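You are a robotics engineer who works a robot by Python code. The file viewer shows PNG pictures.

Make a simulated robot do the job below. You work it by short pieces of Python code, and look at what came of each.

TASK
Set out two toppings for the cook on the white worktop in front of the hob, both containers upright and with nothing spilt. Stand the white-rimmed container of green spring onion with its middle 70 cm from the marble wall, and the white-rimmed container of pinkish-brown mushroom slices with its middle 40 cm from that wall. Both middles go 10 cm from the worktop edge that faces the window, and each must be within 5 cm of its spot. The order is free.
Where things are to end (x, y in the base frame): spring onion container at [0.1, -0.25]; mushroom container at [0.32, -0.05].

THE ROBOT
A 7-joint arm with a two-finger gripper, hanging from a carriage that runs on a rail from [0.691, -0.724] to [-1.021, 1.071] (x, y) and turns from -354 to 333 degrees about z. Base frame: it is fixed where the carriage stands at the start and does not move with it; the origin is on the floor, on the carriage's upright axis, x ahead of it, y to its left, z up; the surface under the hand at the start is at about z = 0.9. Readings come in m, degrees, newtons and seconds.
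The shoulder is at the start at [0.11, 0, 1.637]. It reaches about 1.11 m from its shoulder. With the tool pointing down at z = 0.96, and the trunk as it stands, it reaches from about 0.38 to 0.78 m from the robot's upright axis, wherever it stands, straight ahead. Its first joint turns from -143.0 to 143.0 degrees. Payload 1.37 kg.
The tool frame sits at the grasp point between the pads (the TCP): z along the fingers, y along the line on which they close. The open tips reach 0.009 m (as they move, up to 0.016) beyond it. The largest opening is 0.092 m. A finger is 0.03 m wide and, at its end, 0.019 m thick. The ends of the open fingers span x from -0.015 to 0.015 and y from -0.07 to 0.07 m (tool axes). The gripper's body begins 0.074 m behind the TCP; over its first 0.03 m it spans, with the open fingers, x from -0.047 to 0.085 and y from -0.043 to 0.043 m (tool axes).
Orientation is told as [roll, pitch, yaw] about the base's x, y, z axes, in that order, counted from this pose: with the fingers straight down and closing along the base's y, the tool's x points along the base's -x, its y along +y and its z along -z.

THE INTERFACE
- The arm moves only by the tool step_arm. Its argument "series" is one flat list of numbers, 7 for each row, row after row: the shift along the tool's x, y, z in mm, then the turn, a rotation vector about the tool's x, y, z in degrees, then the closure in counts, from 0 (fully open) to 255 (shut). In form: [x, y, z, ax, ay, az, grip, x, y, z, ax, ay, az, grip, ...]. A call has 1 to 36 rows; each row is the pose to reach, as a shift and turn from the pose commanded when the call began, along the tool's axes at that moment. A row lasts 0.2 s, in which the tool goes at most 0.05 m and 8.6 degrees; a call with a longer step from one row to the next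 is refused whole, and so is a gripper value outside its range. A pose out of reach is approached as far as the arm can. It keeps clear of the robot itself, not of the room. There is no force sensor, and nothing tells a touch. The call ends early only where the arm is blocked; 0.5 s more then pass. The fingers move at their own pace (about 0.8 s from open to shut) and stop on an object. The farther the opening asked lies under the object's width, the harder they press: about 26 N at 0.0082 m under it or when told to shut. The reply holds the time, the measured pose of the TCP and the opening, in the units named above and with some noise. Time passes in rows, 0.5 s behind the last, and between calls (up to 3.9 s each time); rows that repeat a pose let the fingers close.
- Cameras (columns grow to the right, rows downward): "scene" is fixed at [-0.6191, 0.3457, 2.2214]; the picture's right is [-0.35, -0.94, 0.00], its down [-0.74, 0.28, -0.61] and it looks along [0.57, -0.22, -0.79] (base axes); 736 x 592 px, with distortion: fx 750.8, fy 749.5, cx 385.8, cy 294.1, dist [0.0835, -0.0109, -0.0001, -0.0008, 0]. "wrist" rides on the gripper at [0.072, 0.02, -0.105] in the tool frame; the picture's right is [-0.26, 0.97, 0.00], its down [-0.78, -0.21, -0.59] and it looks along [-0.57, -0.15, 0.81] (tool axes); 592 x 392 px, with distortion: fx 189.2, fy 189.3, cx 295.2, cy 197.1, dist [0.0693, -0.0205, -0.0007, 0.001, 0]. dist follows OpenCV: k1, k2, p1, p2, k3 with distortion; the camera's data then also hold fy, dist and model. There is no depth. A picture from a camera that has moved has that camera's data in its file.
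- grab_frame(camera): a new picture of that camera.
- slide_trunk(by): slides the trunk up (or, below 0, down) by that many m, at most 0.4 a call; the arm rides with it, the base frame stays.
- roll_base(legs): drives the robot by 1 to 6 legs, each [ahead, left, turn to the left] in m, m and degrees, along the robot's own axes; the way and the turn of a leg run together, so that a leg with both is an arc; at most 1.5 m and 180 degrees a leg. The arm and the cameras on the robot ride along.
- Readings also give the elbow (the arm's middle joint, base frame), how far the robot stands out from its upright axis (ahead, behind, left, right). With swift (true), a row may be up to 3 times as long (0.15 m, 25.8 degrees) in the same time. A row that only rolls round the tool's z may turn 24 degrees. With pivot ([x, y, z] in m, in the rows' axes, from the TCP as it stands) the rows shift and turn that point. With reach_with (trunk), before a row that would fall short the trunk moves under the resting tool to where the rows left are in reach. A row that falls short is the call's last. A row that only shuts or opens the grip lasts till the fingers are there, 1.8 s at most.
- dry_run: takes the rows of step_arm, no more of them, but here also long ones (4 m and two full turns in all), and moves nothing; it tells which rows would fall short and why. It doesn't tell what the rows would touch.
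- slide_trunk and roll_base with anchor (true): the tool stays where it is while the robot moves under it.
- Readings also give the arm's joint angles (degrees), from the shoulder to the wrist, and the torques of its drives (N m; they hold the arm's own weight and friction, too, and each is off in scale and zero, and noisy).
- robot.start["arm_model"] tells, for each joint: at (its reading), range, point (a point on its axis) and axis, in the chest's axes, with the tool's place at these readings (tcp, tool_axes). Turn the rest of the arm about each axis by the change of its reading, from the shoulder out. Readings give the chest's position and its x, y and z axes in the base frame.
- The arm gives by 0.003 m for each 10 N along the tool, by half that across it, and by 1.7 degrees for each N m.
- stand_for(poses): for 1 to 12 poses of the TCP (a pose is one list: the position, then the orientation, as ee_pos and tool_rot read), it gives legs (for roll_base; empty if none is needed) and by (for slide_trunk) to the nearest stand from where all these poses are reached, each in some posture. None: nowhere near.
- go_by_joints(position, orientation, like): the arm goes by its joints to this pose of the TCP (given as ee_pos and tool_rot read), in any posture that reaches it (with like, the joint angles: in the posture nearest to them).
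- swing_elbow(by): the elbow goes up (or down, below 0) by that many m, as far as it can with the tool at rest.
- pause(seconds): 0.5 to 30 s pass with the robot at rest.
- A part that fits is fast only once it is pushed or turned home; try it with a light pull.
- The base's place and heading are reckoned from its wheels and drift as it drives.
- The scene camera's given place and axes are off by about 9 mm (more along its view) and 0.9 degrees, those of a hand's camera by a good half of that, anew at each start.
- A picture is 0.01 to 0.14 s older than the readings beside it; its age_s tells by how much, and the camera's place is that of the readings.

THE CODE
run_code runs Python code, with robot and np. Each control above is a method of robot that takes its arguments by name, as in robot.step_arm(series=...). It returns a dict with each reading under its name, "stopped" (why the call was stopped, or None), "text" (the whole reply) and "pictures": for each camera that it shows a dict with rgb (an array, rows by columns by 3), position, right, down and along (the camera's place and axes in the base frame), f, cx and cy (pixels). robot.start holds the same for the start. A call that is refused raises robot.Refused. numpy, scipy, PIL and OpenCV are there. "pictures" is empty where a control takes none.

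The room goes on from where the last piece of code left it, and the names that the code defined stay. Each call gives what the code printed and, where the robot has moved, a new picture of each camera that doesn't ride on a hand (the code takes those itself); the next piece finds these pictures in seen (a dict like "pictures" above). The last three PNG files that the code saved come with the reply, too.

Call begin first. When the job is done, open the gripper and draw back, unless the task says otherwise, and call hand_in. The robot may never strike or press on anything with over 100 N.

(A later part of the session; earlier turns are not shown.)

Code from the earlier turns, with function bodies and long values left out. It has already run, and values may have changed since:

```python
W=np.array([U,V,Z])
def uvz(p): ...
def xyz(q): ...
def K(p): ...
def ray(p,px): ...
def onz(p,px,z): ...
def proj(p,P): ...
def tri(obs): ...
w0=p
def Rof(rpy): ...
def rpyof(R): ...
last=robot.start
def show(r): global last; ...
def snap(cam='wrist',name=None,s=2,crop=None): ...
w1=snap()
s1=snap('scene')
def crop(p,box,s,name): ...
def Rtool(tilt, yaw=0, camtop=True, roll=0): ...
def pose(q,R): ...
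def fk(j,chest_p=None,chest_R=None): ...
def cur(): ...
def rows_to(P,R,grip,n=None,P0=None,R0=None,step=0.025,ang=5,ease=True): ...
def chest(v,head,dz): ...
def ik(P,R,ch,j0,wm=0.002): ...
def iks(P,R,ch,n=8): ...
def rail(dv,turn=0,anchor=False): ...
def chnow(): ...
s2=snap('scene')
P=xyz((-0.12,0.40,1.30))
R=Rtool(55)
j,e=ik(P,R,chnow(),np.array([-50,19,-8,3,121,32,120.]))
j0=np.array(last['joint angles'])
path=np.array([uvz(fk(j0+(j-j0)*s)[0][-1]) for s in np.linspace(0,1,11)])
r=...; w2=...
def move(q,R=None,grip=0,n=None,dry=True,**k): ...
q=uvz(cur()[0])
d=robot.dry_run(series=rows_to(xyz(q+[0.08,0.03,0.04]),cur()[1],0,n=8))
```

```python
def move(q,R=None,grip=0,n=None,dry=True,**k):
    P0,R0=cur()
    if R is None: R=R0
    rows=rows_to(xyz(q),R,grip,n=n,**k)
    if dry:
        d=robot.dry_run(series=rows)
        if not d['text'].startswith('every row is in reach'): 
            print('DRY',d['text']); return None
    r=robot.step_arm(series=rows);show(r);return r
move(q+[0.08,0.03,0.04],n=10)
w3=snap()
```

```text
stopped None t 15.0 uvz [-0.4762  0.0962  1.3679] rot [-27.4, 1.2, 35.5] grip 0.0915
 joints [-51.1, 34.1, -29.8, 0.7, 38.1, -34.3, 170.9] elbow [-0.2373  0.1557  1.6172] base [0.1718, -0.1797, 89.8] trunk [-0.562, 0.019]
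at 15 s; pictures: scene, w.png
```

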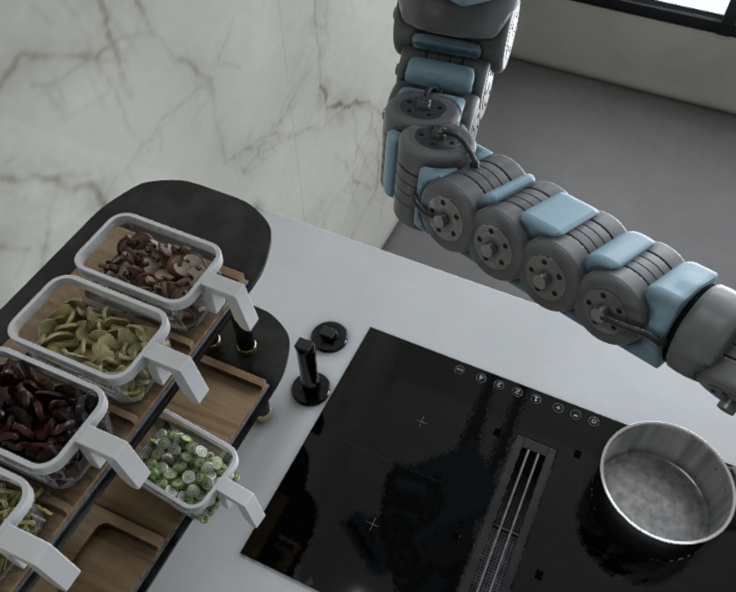

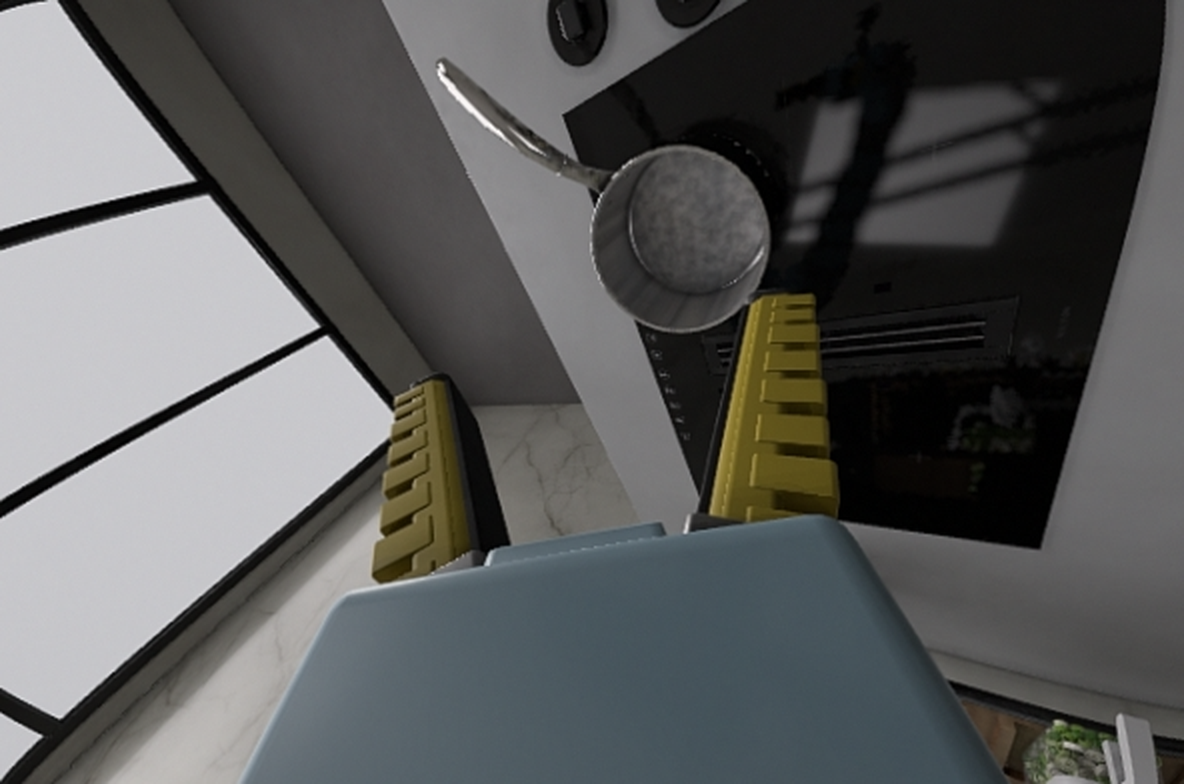

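```python
r=move((-0.25,0.36,1.33),Rof([0,0,70]),n=16)
if r: r=move((-0.22,0.38,1.30),Rof([0,0,150]),n=16)
w4=snap(name='a.png')
if r: r=move((-0.2,0.38,1.30),Rof([0,0,223.6]),n=16)
w5=snap()
```

```text
DRY would fall short: row 12, 13, 14, 15, 16 (row 12: joint 3, 6 at its end (1 is at the shoulder); short by 0.006 m and 1.0 degrees; the last pose is in reach with the trunk moved by -0.05 m; with reach_with the robot looks for a place from which the rows are in reach)
at 15 s; pictures: scene, a.png, w.png
```

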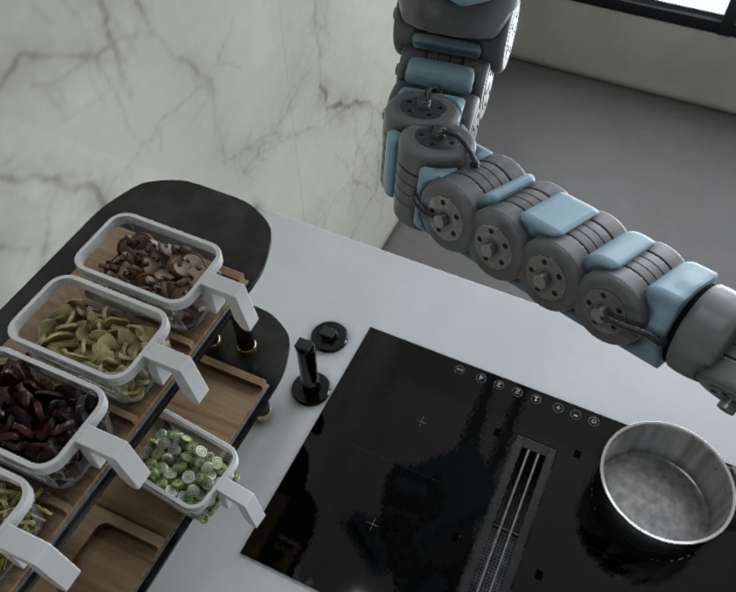

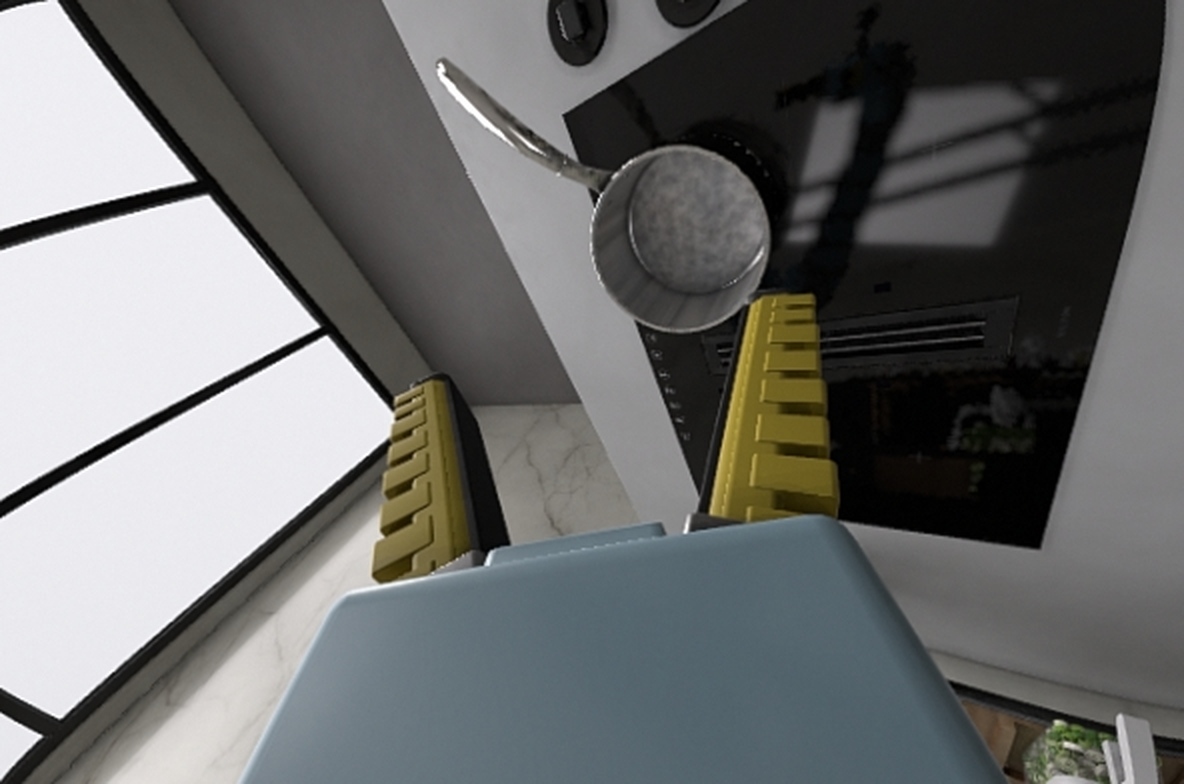

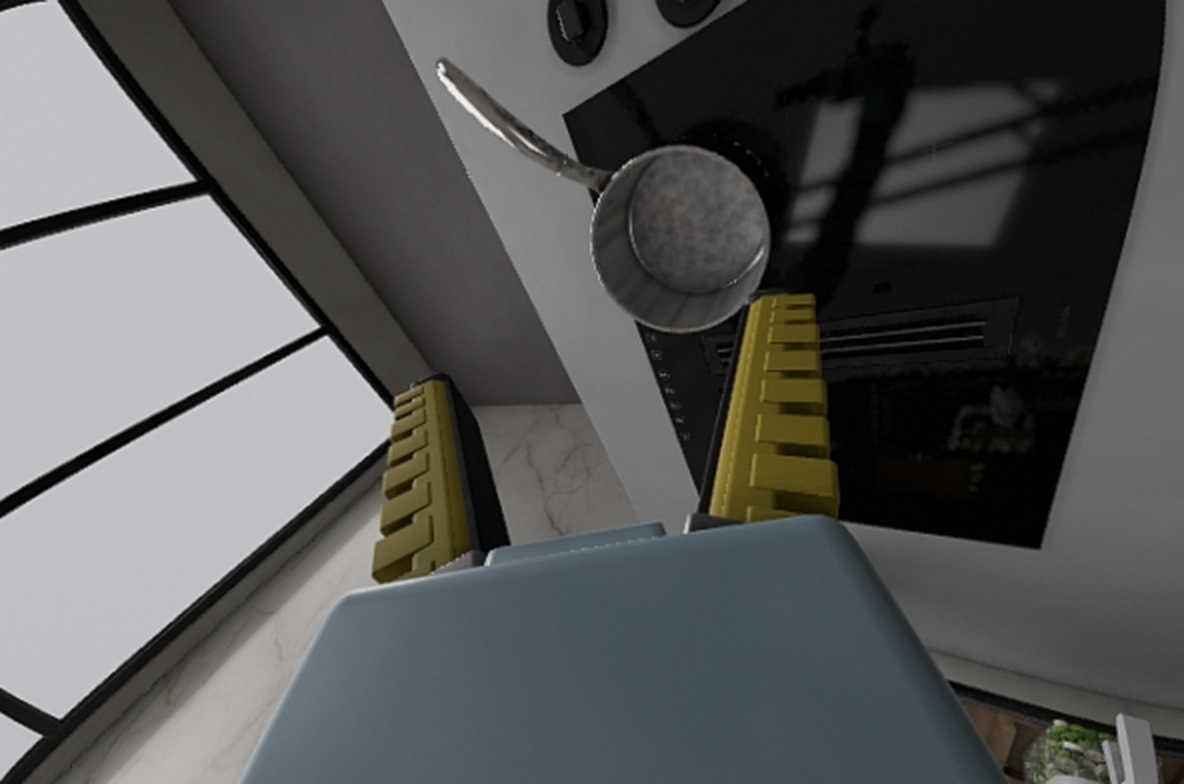

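```python
r=move((-0.27,0.34,1.23),Rof([0,0,70]),n=16)
if r: r=move((-0.24,0.36,1.2),Rof([0,0,150]),n=16)
if r: r=move((-0.2,0.38,1.2),Rof([0,0,223.6]),n=16)
w5=snap()
```

```text
DRY would fall short: row 14, 15 (row 14: joint 2, 3 at its end (1 is at the shoulder); short by 0.009 m and 1.0 degrees; another posture of the arm reaches the last pose; with reach_with the robot looks for a place from which the rows are in reach)
at 15 s; pictures: scene, w.png
```

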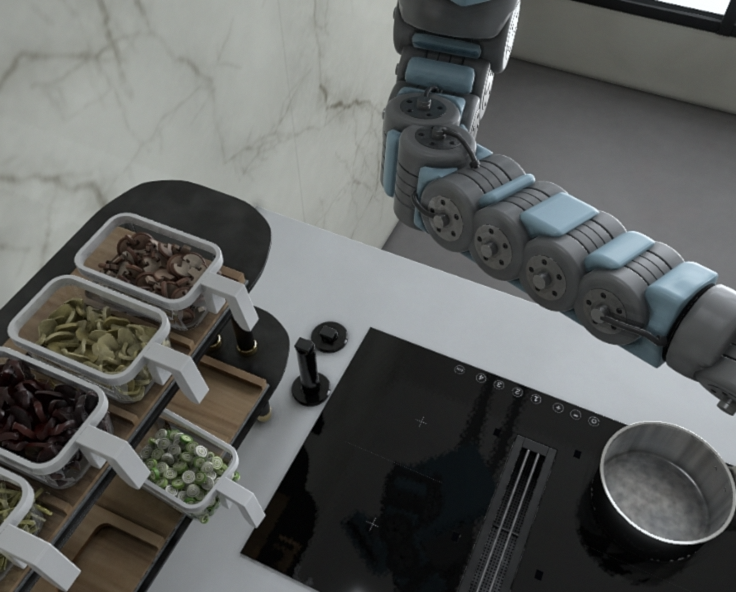

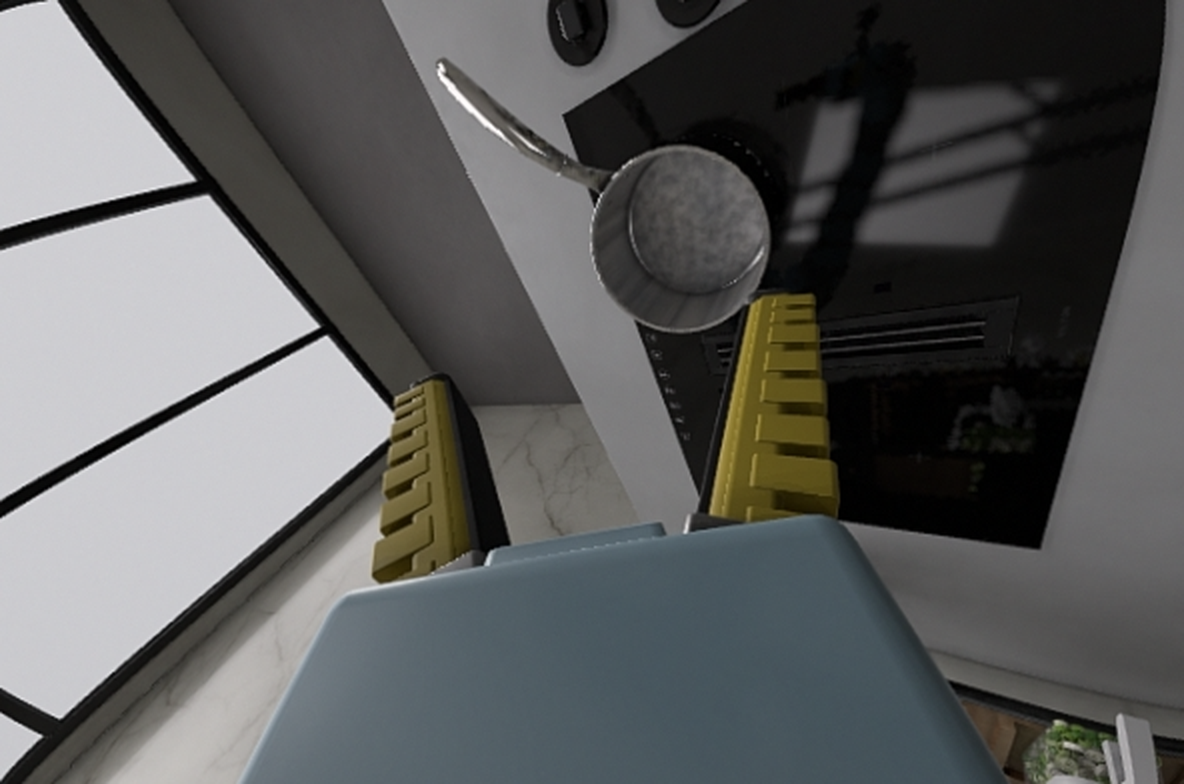

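```python
for q in [(-0.30,0.42,1.27),(-0.33,0.40,1.25),(-0.36,0.36,1.25),(-0.3,0.45,1.22)]:
    r=move(q,Rof([0,0,80]),n=16)
    if r: break
if r: r=move((-0.2,0.47,1.23),Rof([0,0,155]),n=16)
if r: r=move((-0.15,0.48,1.23),Rof([0,0,223.6]),n=16)
w5=snap()
```

```text
stopped None t 18.7 uvz [-0.3013  0.4207  1.2662] rot [0.1, 0.2, 80.2] grip 0.0915
 joints [-48.9, 31.9, -18.8, -1.3, 3.7, -29.8, 95.8] elbow [-0.15    0.2564  1.5731] base [0.1718, -0.1797, 89.8] trunk [-0.553, 0.028]
stopped None t 22.1 uvz [-0.2011  0.4701  1.2324] rot [-0.2, 0.1, 155.0] grip 0.0915
 joints [-40.5, 30.1, -18.3, -0.4, 0.1, -29.6, 11.9] elbow [-0.0832  0.2864  1.5431] base [0.1718, -0.1797, 89.8] trunk [-0.553, 0.028]
stopped None t 26.4 uvz [-0.149   0.4801  1.2295] rot [0.2, -0.2, -136.5] grip 0.0915
 joints [-30.4, 30.2, -22.1, -0.6, 0.5, -29.3, -59.2] elbow [-0.0345  0.2888  1.5392] base [0.1718, -0.1797, 89.8] trunk [-0.553, 0.028]
at 26 s; pictures: scene, w.png
```

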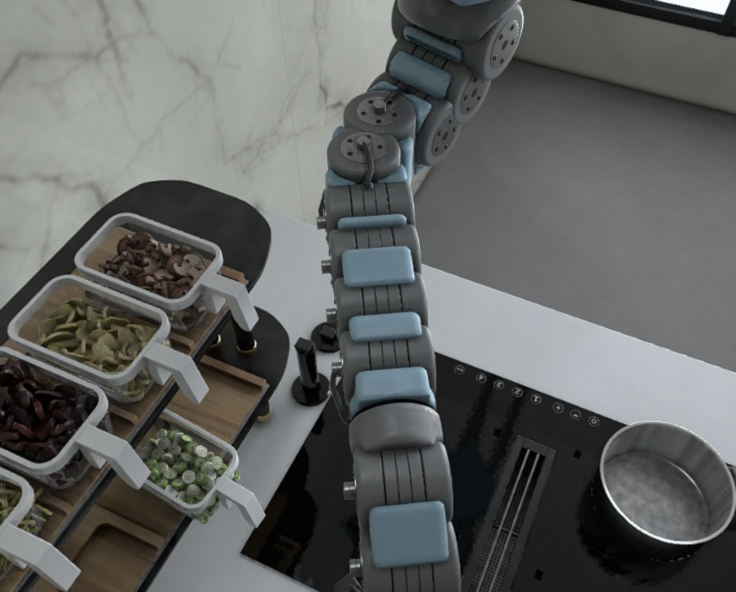

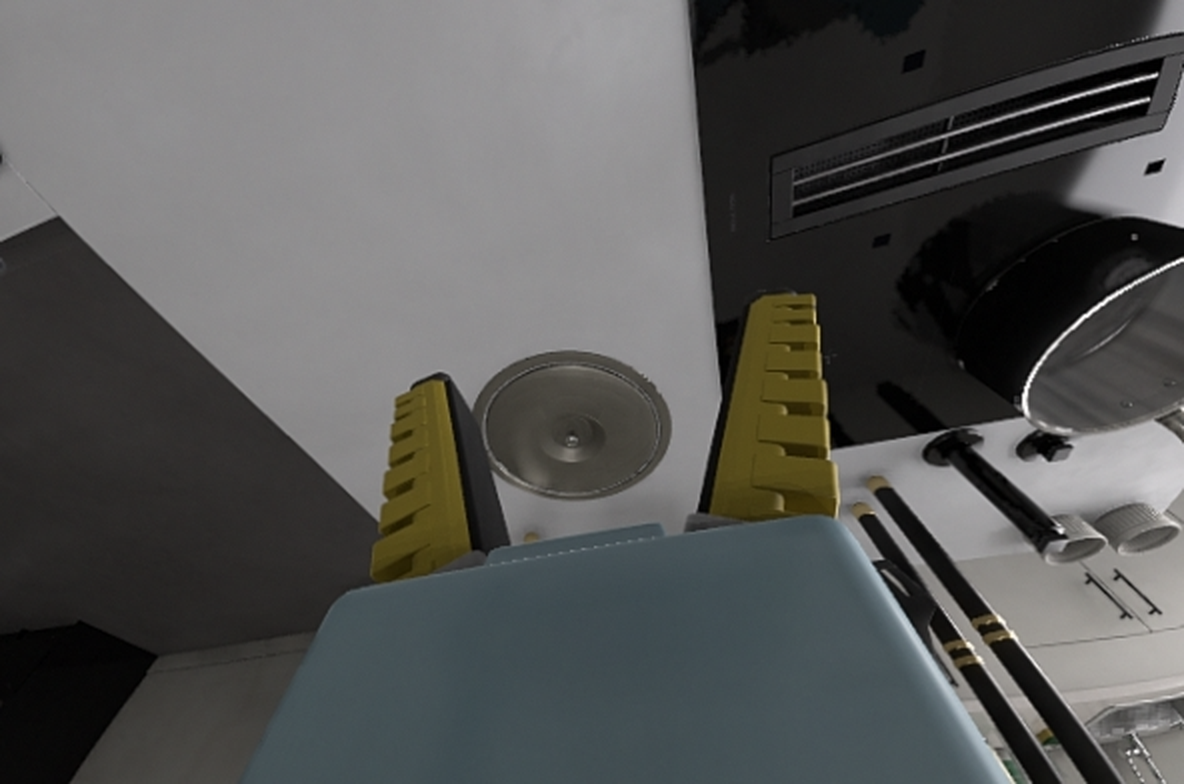

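```python
r=move((-0.22,0.45,1.27),Rtool(-50,yaw=15),n=14)
w6=snap(s=3)
```

```text
stopped None t 29.7 uvz [-0.22    0.4497  1.2702] rot [-0.7, -49.7, -120.9] grip 0.0915
 joints [-24.6, 23.4, -17.1, 6.1, 39.1, -32.3, -86.6] elbow [0.0574 0.2887 1.4447] base [0.1718, -0.1797, 89.8] trunk [-0.553, 0.028]
at 30 s; pictures: scene, w.png
```

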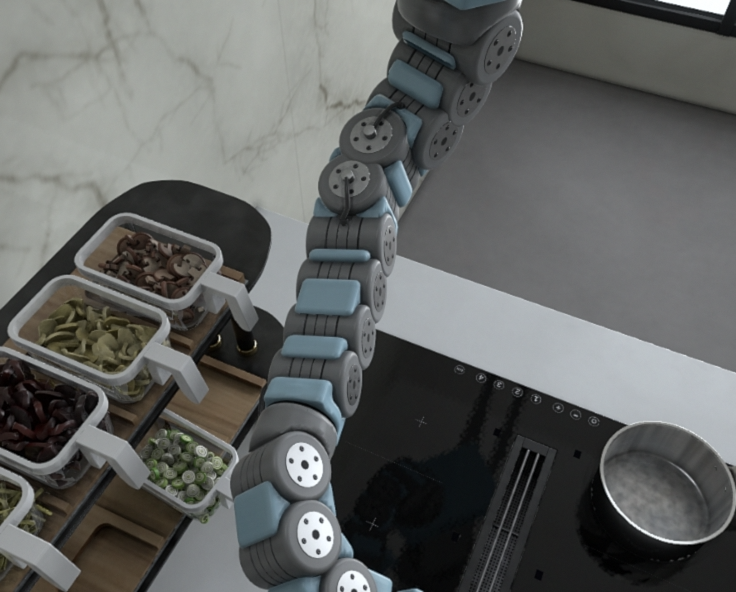

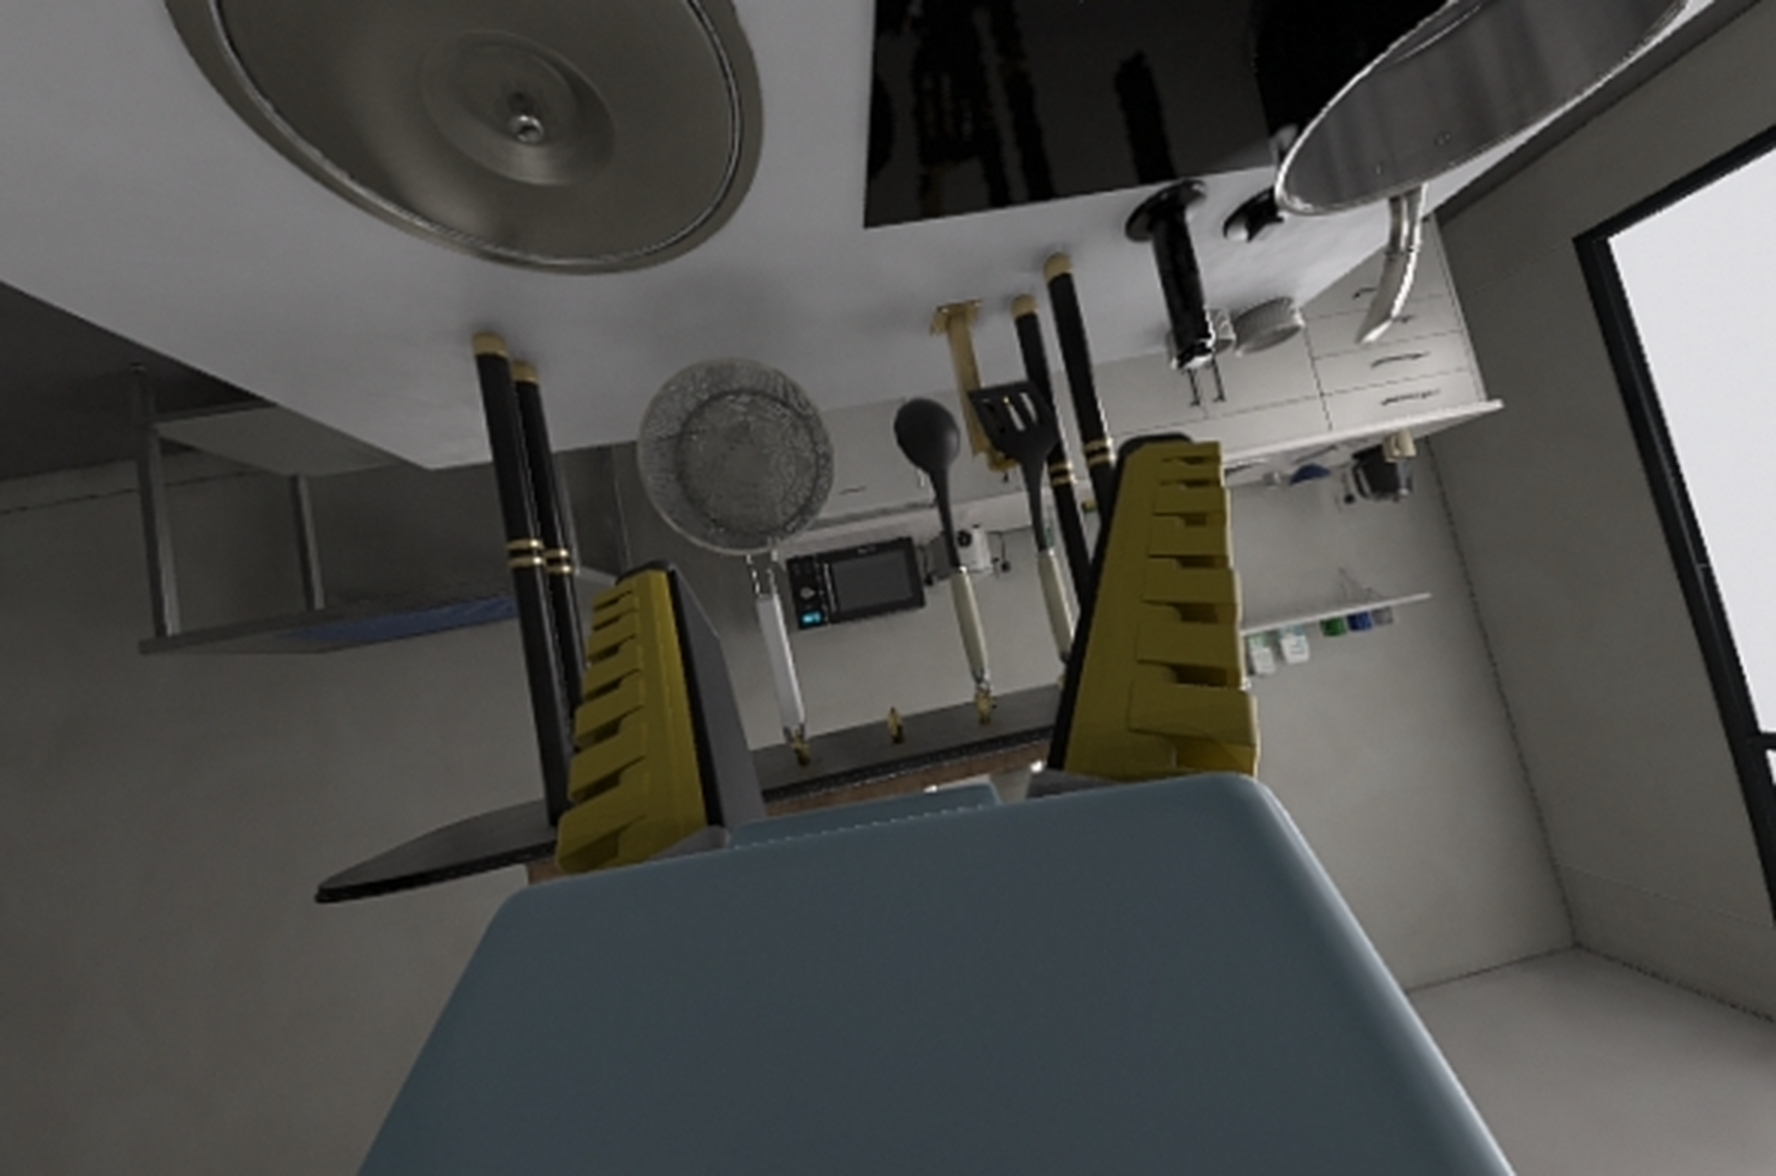

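```python
r=move((-0.27,0.45,1.46),Rtool(-60,yaw=20),n=14)
w7=snap(s=3)
```

```text
stopped None t 33.1 uvz [-0.2703  0.4485  1.4594] rot [0.4, -59.9, -116.8] grip 0.0915
 joints [-32.8, 30.8, -12.4, 2.3, 62.2, -33.7, -82.8] elbow [0.0389 0.3222 1.5747] base [0.1718, -0.1797, 89.8] trunk [-0.549, 0.032]
at 33 s; pictures: scene, w.png
```

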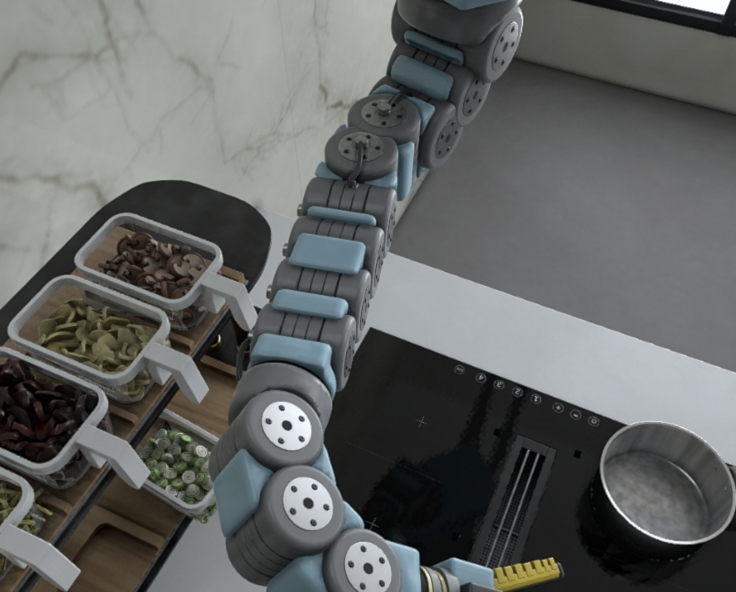

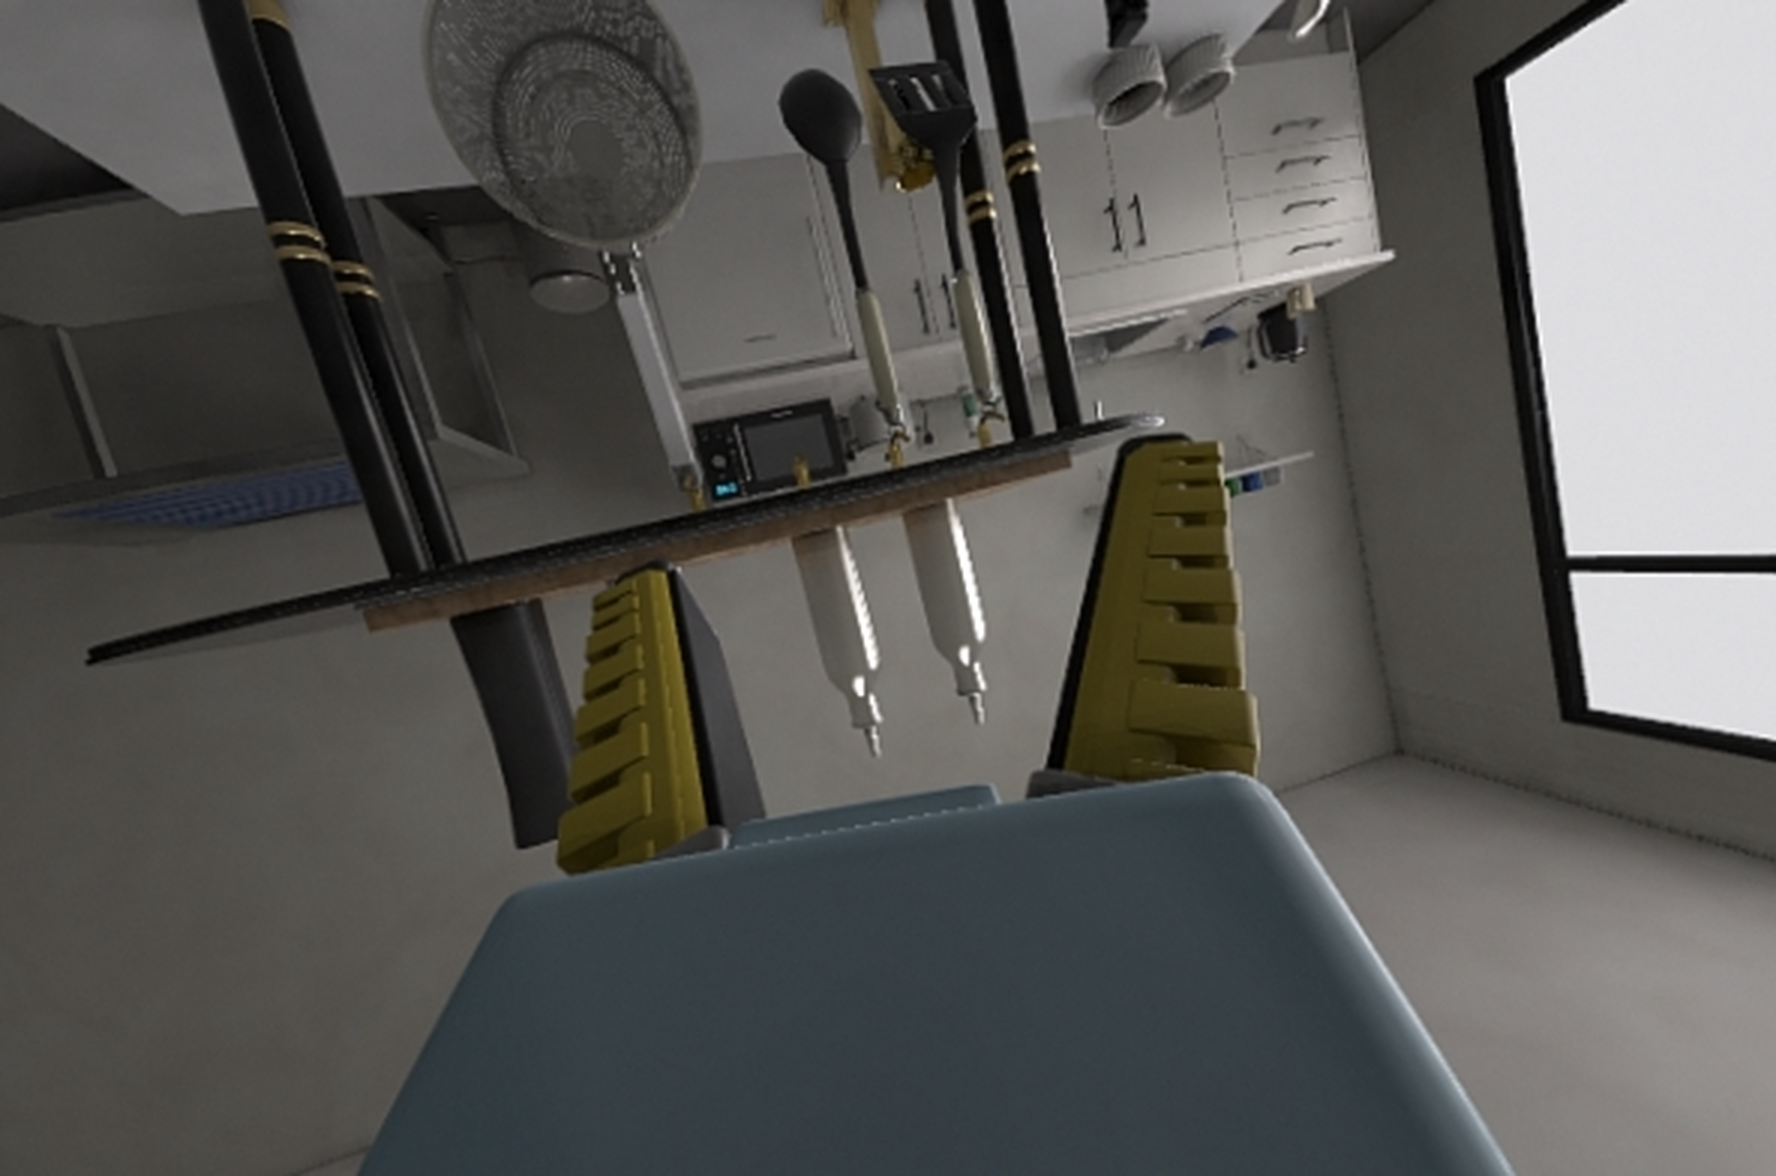

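```python
r=move((-0.18,0.47,1.27),Rtool(0),n=16)
if r: r=move((-0.05,0.47,1.28),Rtool(60),n=16)
w8=snap(s=3)
```

```text
stopped None t 36.8 uvz [-0.1801  0.4725  1.2702] rot [-0.1, -0.1, -136.0] grip 0.0915
 joints [-37.6, 35.1, -19.9, -5.3, 10.2, -26.9, -59.6] elbow [-0.0661  0.2889  1.6045] base [0.1718, -0.1797, 89.8] trunk [-0.549, 0.032]
DRY would fall short: row 11, 12, 13, 14, 15, 16 (row 11: the arm can't take that pose from this posture; short by 0.009 m and 4.0 degrees; no clear posture reaches the last pose from here; it does with the tool turned by [5.0, 5.0, 13.0] degrees about the base axes; with reach_with the robot looks for a place from which the rows are in reach)
at 37 s; pictures: scene, w.png
```

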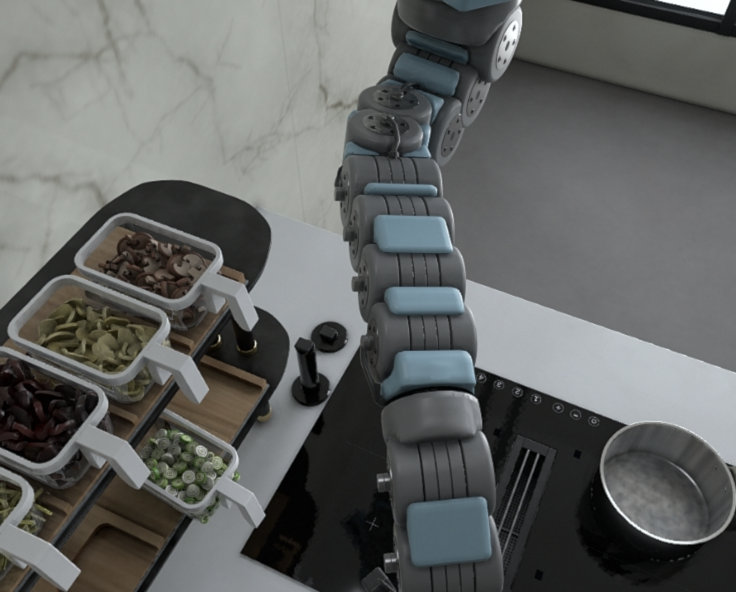

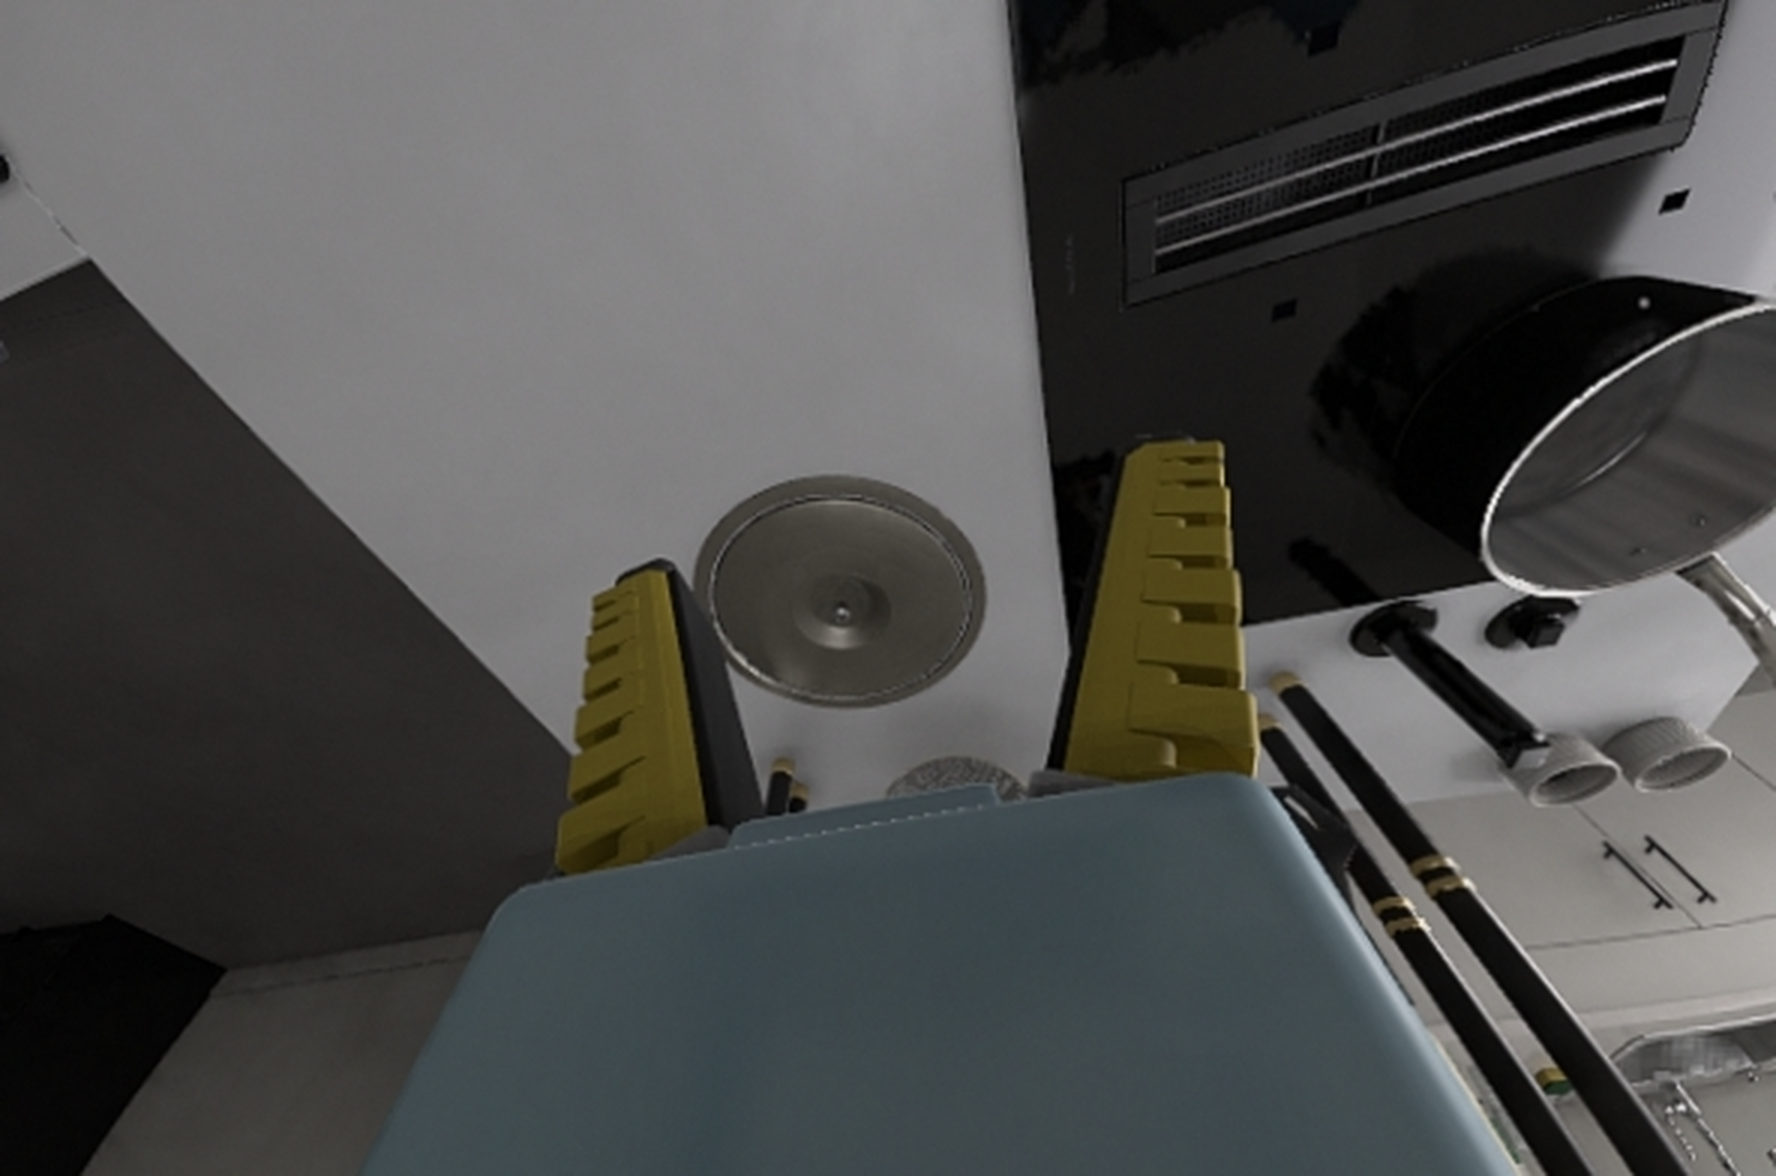

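```python
def dr(q,R,n=16):
    return robot.dry_run(series=rows_to(xyz(q),R,0,n=n))['text']
for q,t,y in [((-0.05,0.47,1.28),40,0),((-0.03,0.47,1.25),60,20),((-0.03,0.42,1.25),75,25),((0,0.40,1.2),60,0),((-0.03,0.40,1.25),80,30),((0.02,0.35,1.2),75,10)]:
    print(q,t,y,dr(q,Rtool(t,yaw=y)))
```

```text
(-0.05, 0.47, 1.28) 40 0 every row is in reach
(-0.03, 0.47, 1.25) 60 20 every row is in reach
(-0.03, 0.42, 1.25) 75 25 every row is in reach
(0, 0.4, 1.2) 60 0 every row is in reach
(-0.03, 0.4, 1.25) 80 30 every row is in reach
(0.02, 0.35, 1.2) 75 10 every row is in reach
at 37 s; pictures: scene
```

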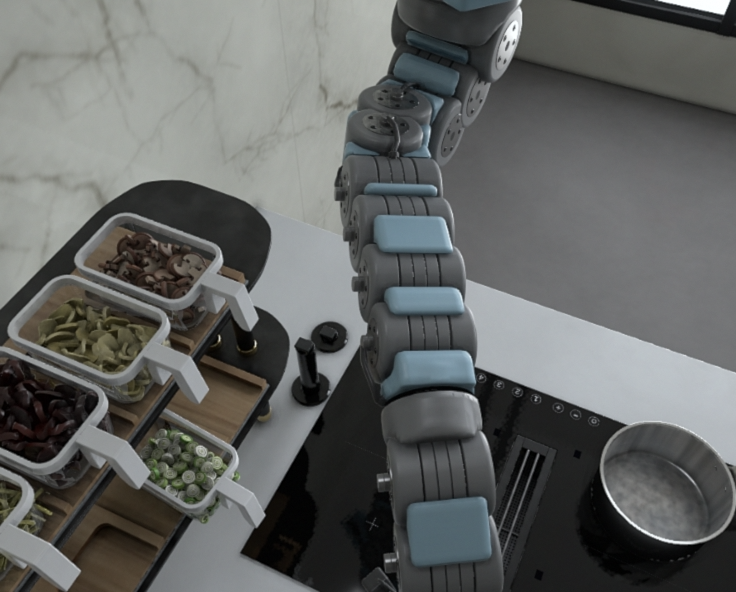

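```python
r=move((-0.03,0.40,1.25),Rtool(85,yaw=25),n=20)
w8=snap(s=3)
```

```text
stopped None t 41.3 uvz [-0.0314  0.3986  1.2502] rot [3.3, 84.7, -107.9] grip 0.0915
 joints [-48.8, 30.3, -27.0, -12.4, -59.6, -35.6, -35.4] elbow [-0.1883  0.1786  1.4608] base [0.1718, -0.1797, 89.8] trunk [-0.547, 0.034]
at 41 s; pictures: scene, w.png
```

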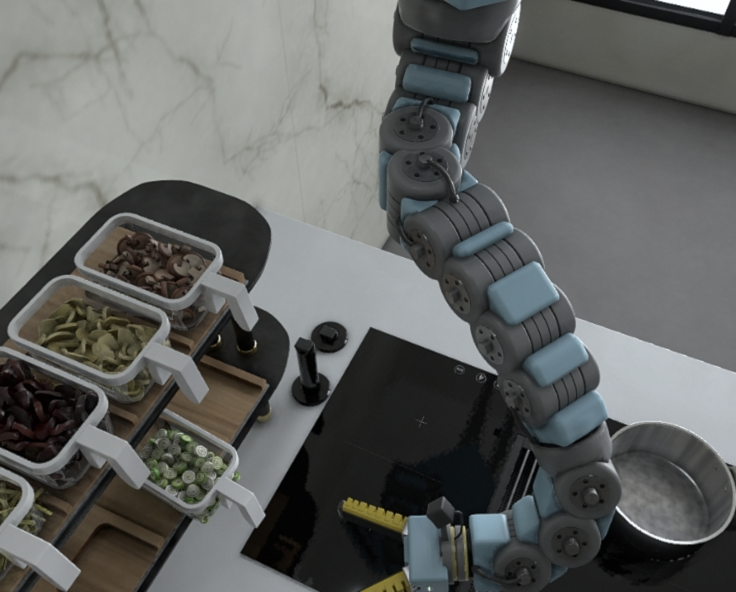

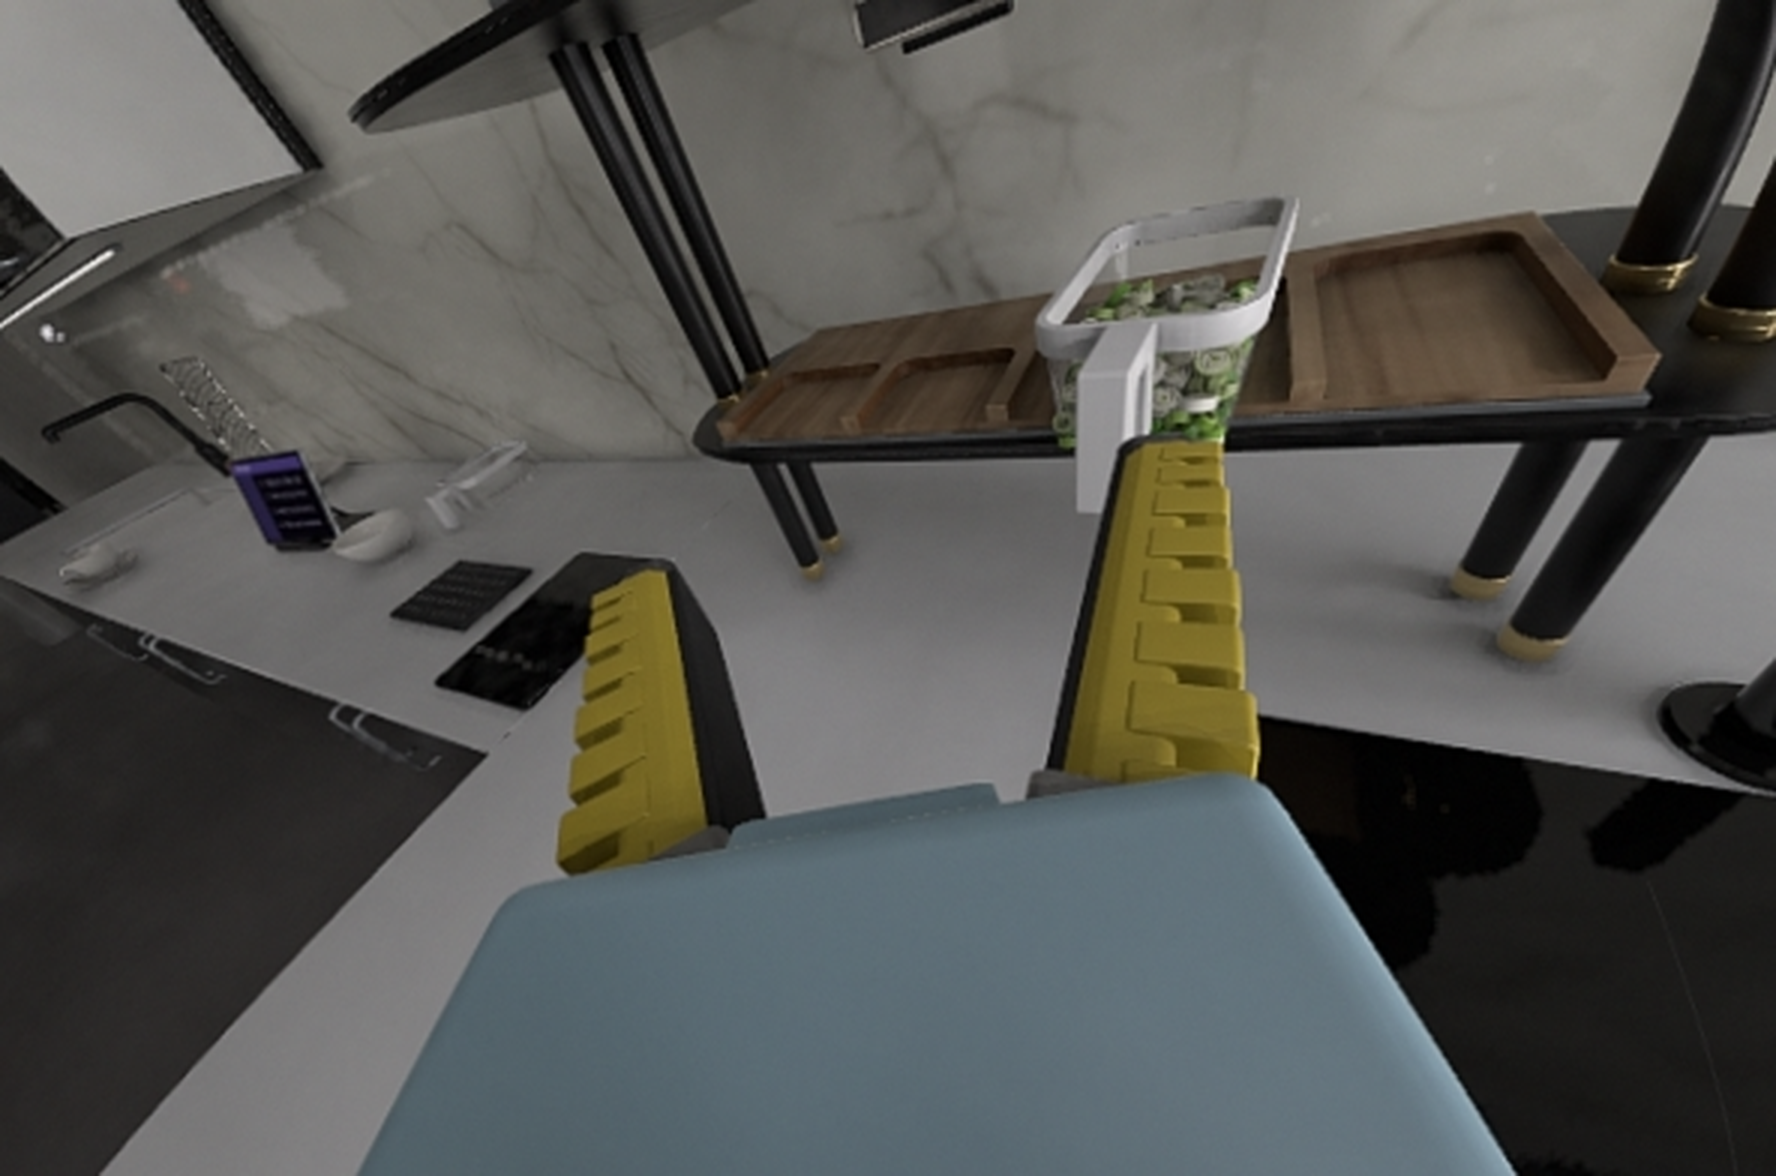

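```python
crop(w8,(320,50,460,190),7,'a.png')
s3=snap('scene')
for n,a,b in [('bend far',(90+818/5,380+565/5),(1130/3,372/3)),('bend near',(90+770/5,380+625/5),(1081/3,372/3)),('root far',(90+683/5,380+487/5),(1158/3,323/3)),('root near',(90+632/5,380+548/5),(1108/3,325/3)),('bot near',(90+830/5,380+742/5),(1078/3,512/3))]:
    P,e=tri([(s1,a),(w8,b)]);print(n,uvz(P),e)
for z in (1.45,1.5,1.55):
    print(z,[uvz(onz(s1,(60+a/5,190+b/5),z)) for a,b in [(925,478),(875,535),(760,412),(705,468)]])
```

```text
bend far [0.1426 0.3701 1.2128] [array([ 0.2, -1.1]), array([-1.2,  0.7])]
bend near [0.1453 0.3904 1.2134] [array([ 0.2, -1.3]), array([-1.2,  0.8])]
root far [0.1898 0.3654 1.2126] [array([ 0.5, -1.9]), array([-2. ,  1.1])]
root near [0.1923 0.3872 1.2137] [array([ 0.4, -1.8]), array([-1.7,  1. ])]
bot near [0.1356 0.3925 1.1439] [array([ 0. , -1.7]), array([-1.4,  0.8])]
1.45 [array([0.2201, 0.206 , 1.45  ]), array([0.2216, 0.2276, 1.45  ]), array([0.2711, 0.2057, 1.45  ]), array([0.2734, 0.2279, 1.45  ])]
1.5 [array([0.1923, 0.2366, 1.5   ]), array([0.1937, 0.2568, 1.5   ]), array([0.24  , 0.2363, 1.5   ]), array([0.2421, 0.257 , 1.5   ])]
1.55 [array([0.1644, 0.2671, 1.55  ]), array([0.1658, 0.2859, 1.55  ]), array([0.2088, 0.2669, 1.55  ]), array([0.2108, 0.2861, 1.55  ])]
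at 41 s; pictures: a.png, s.png
```

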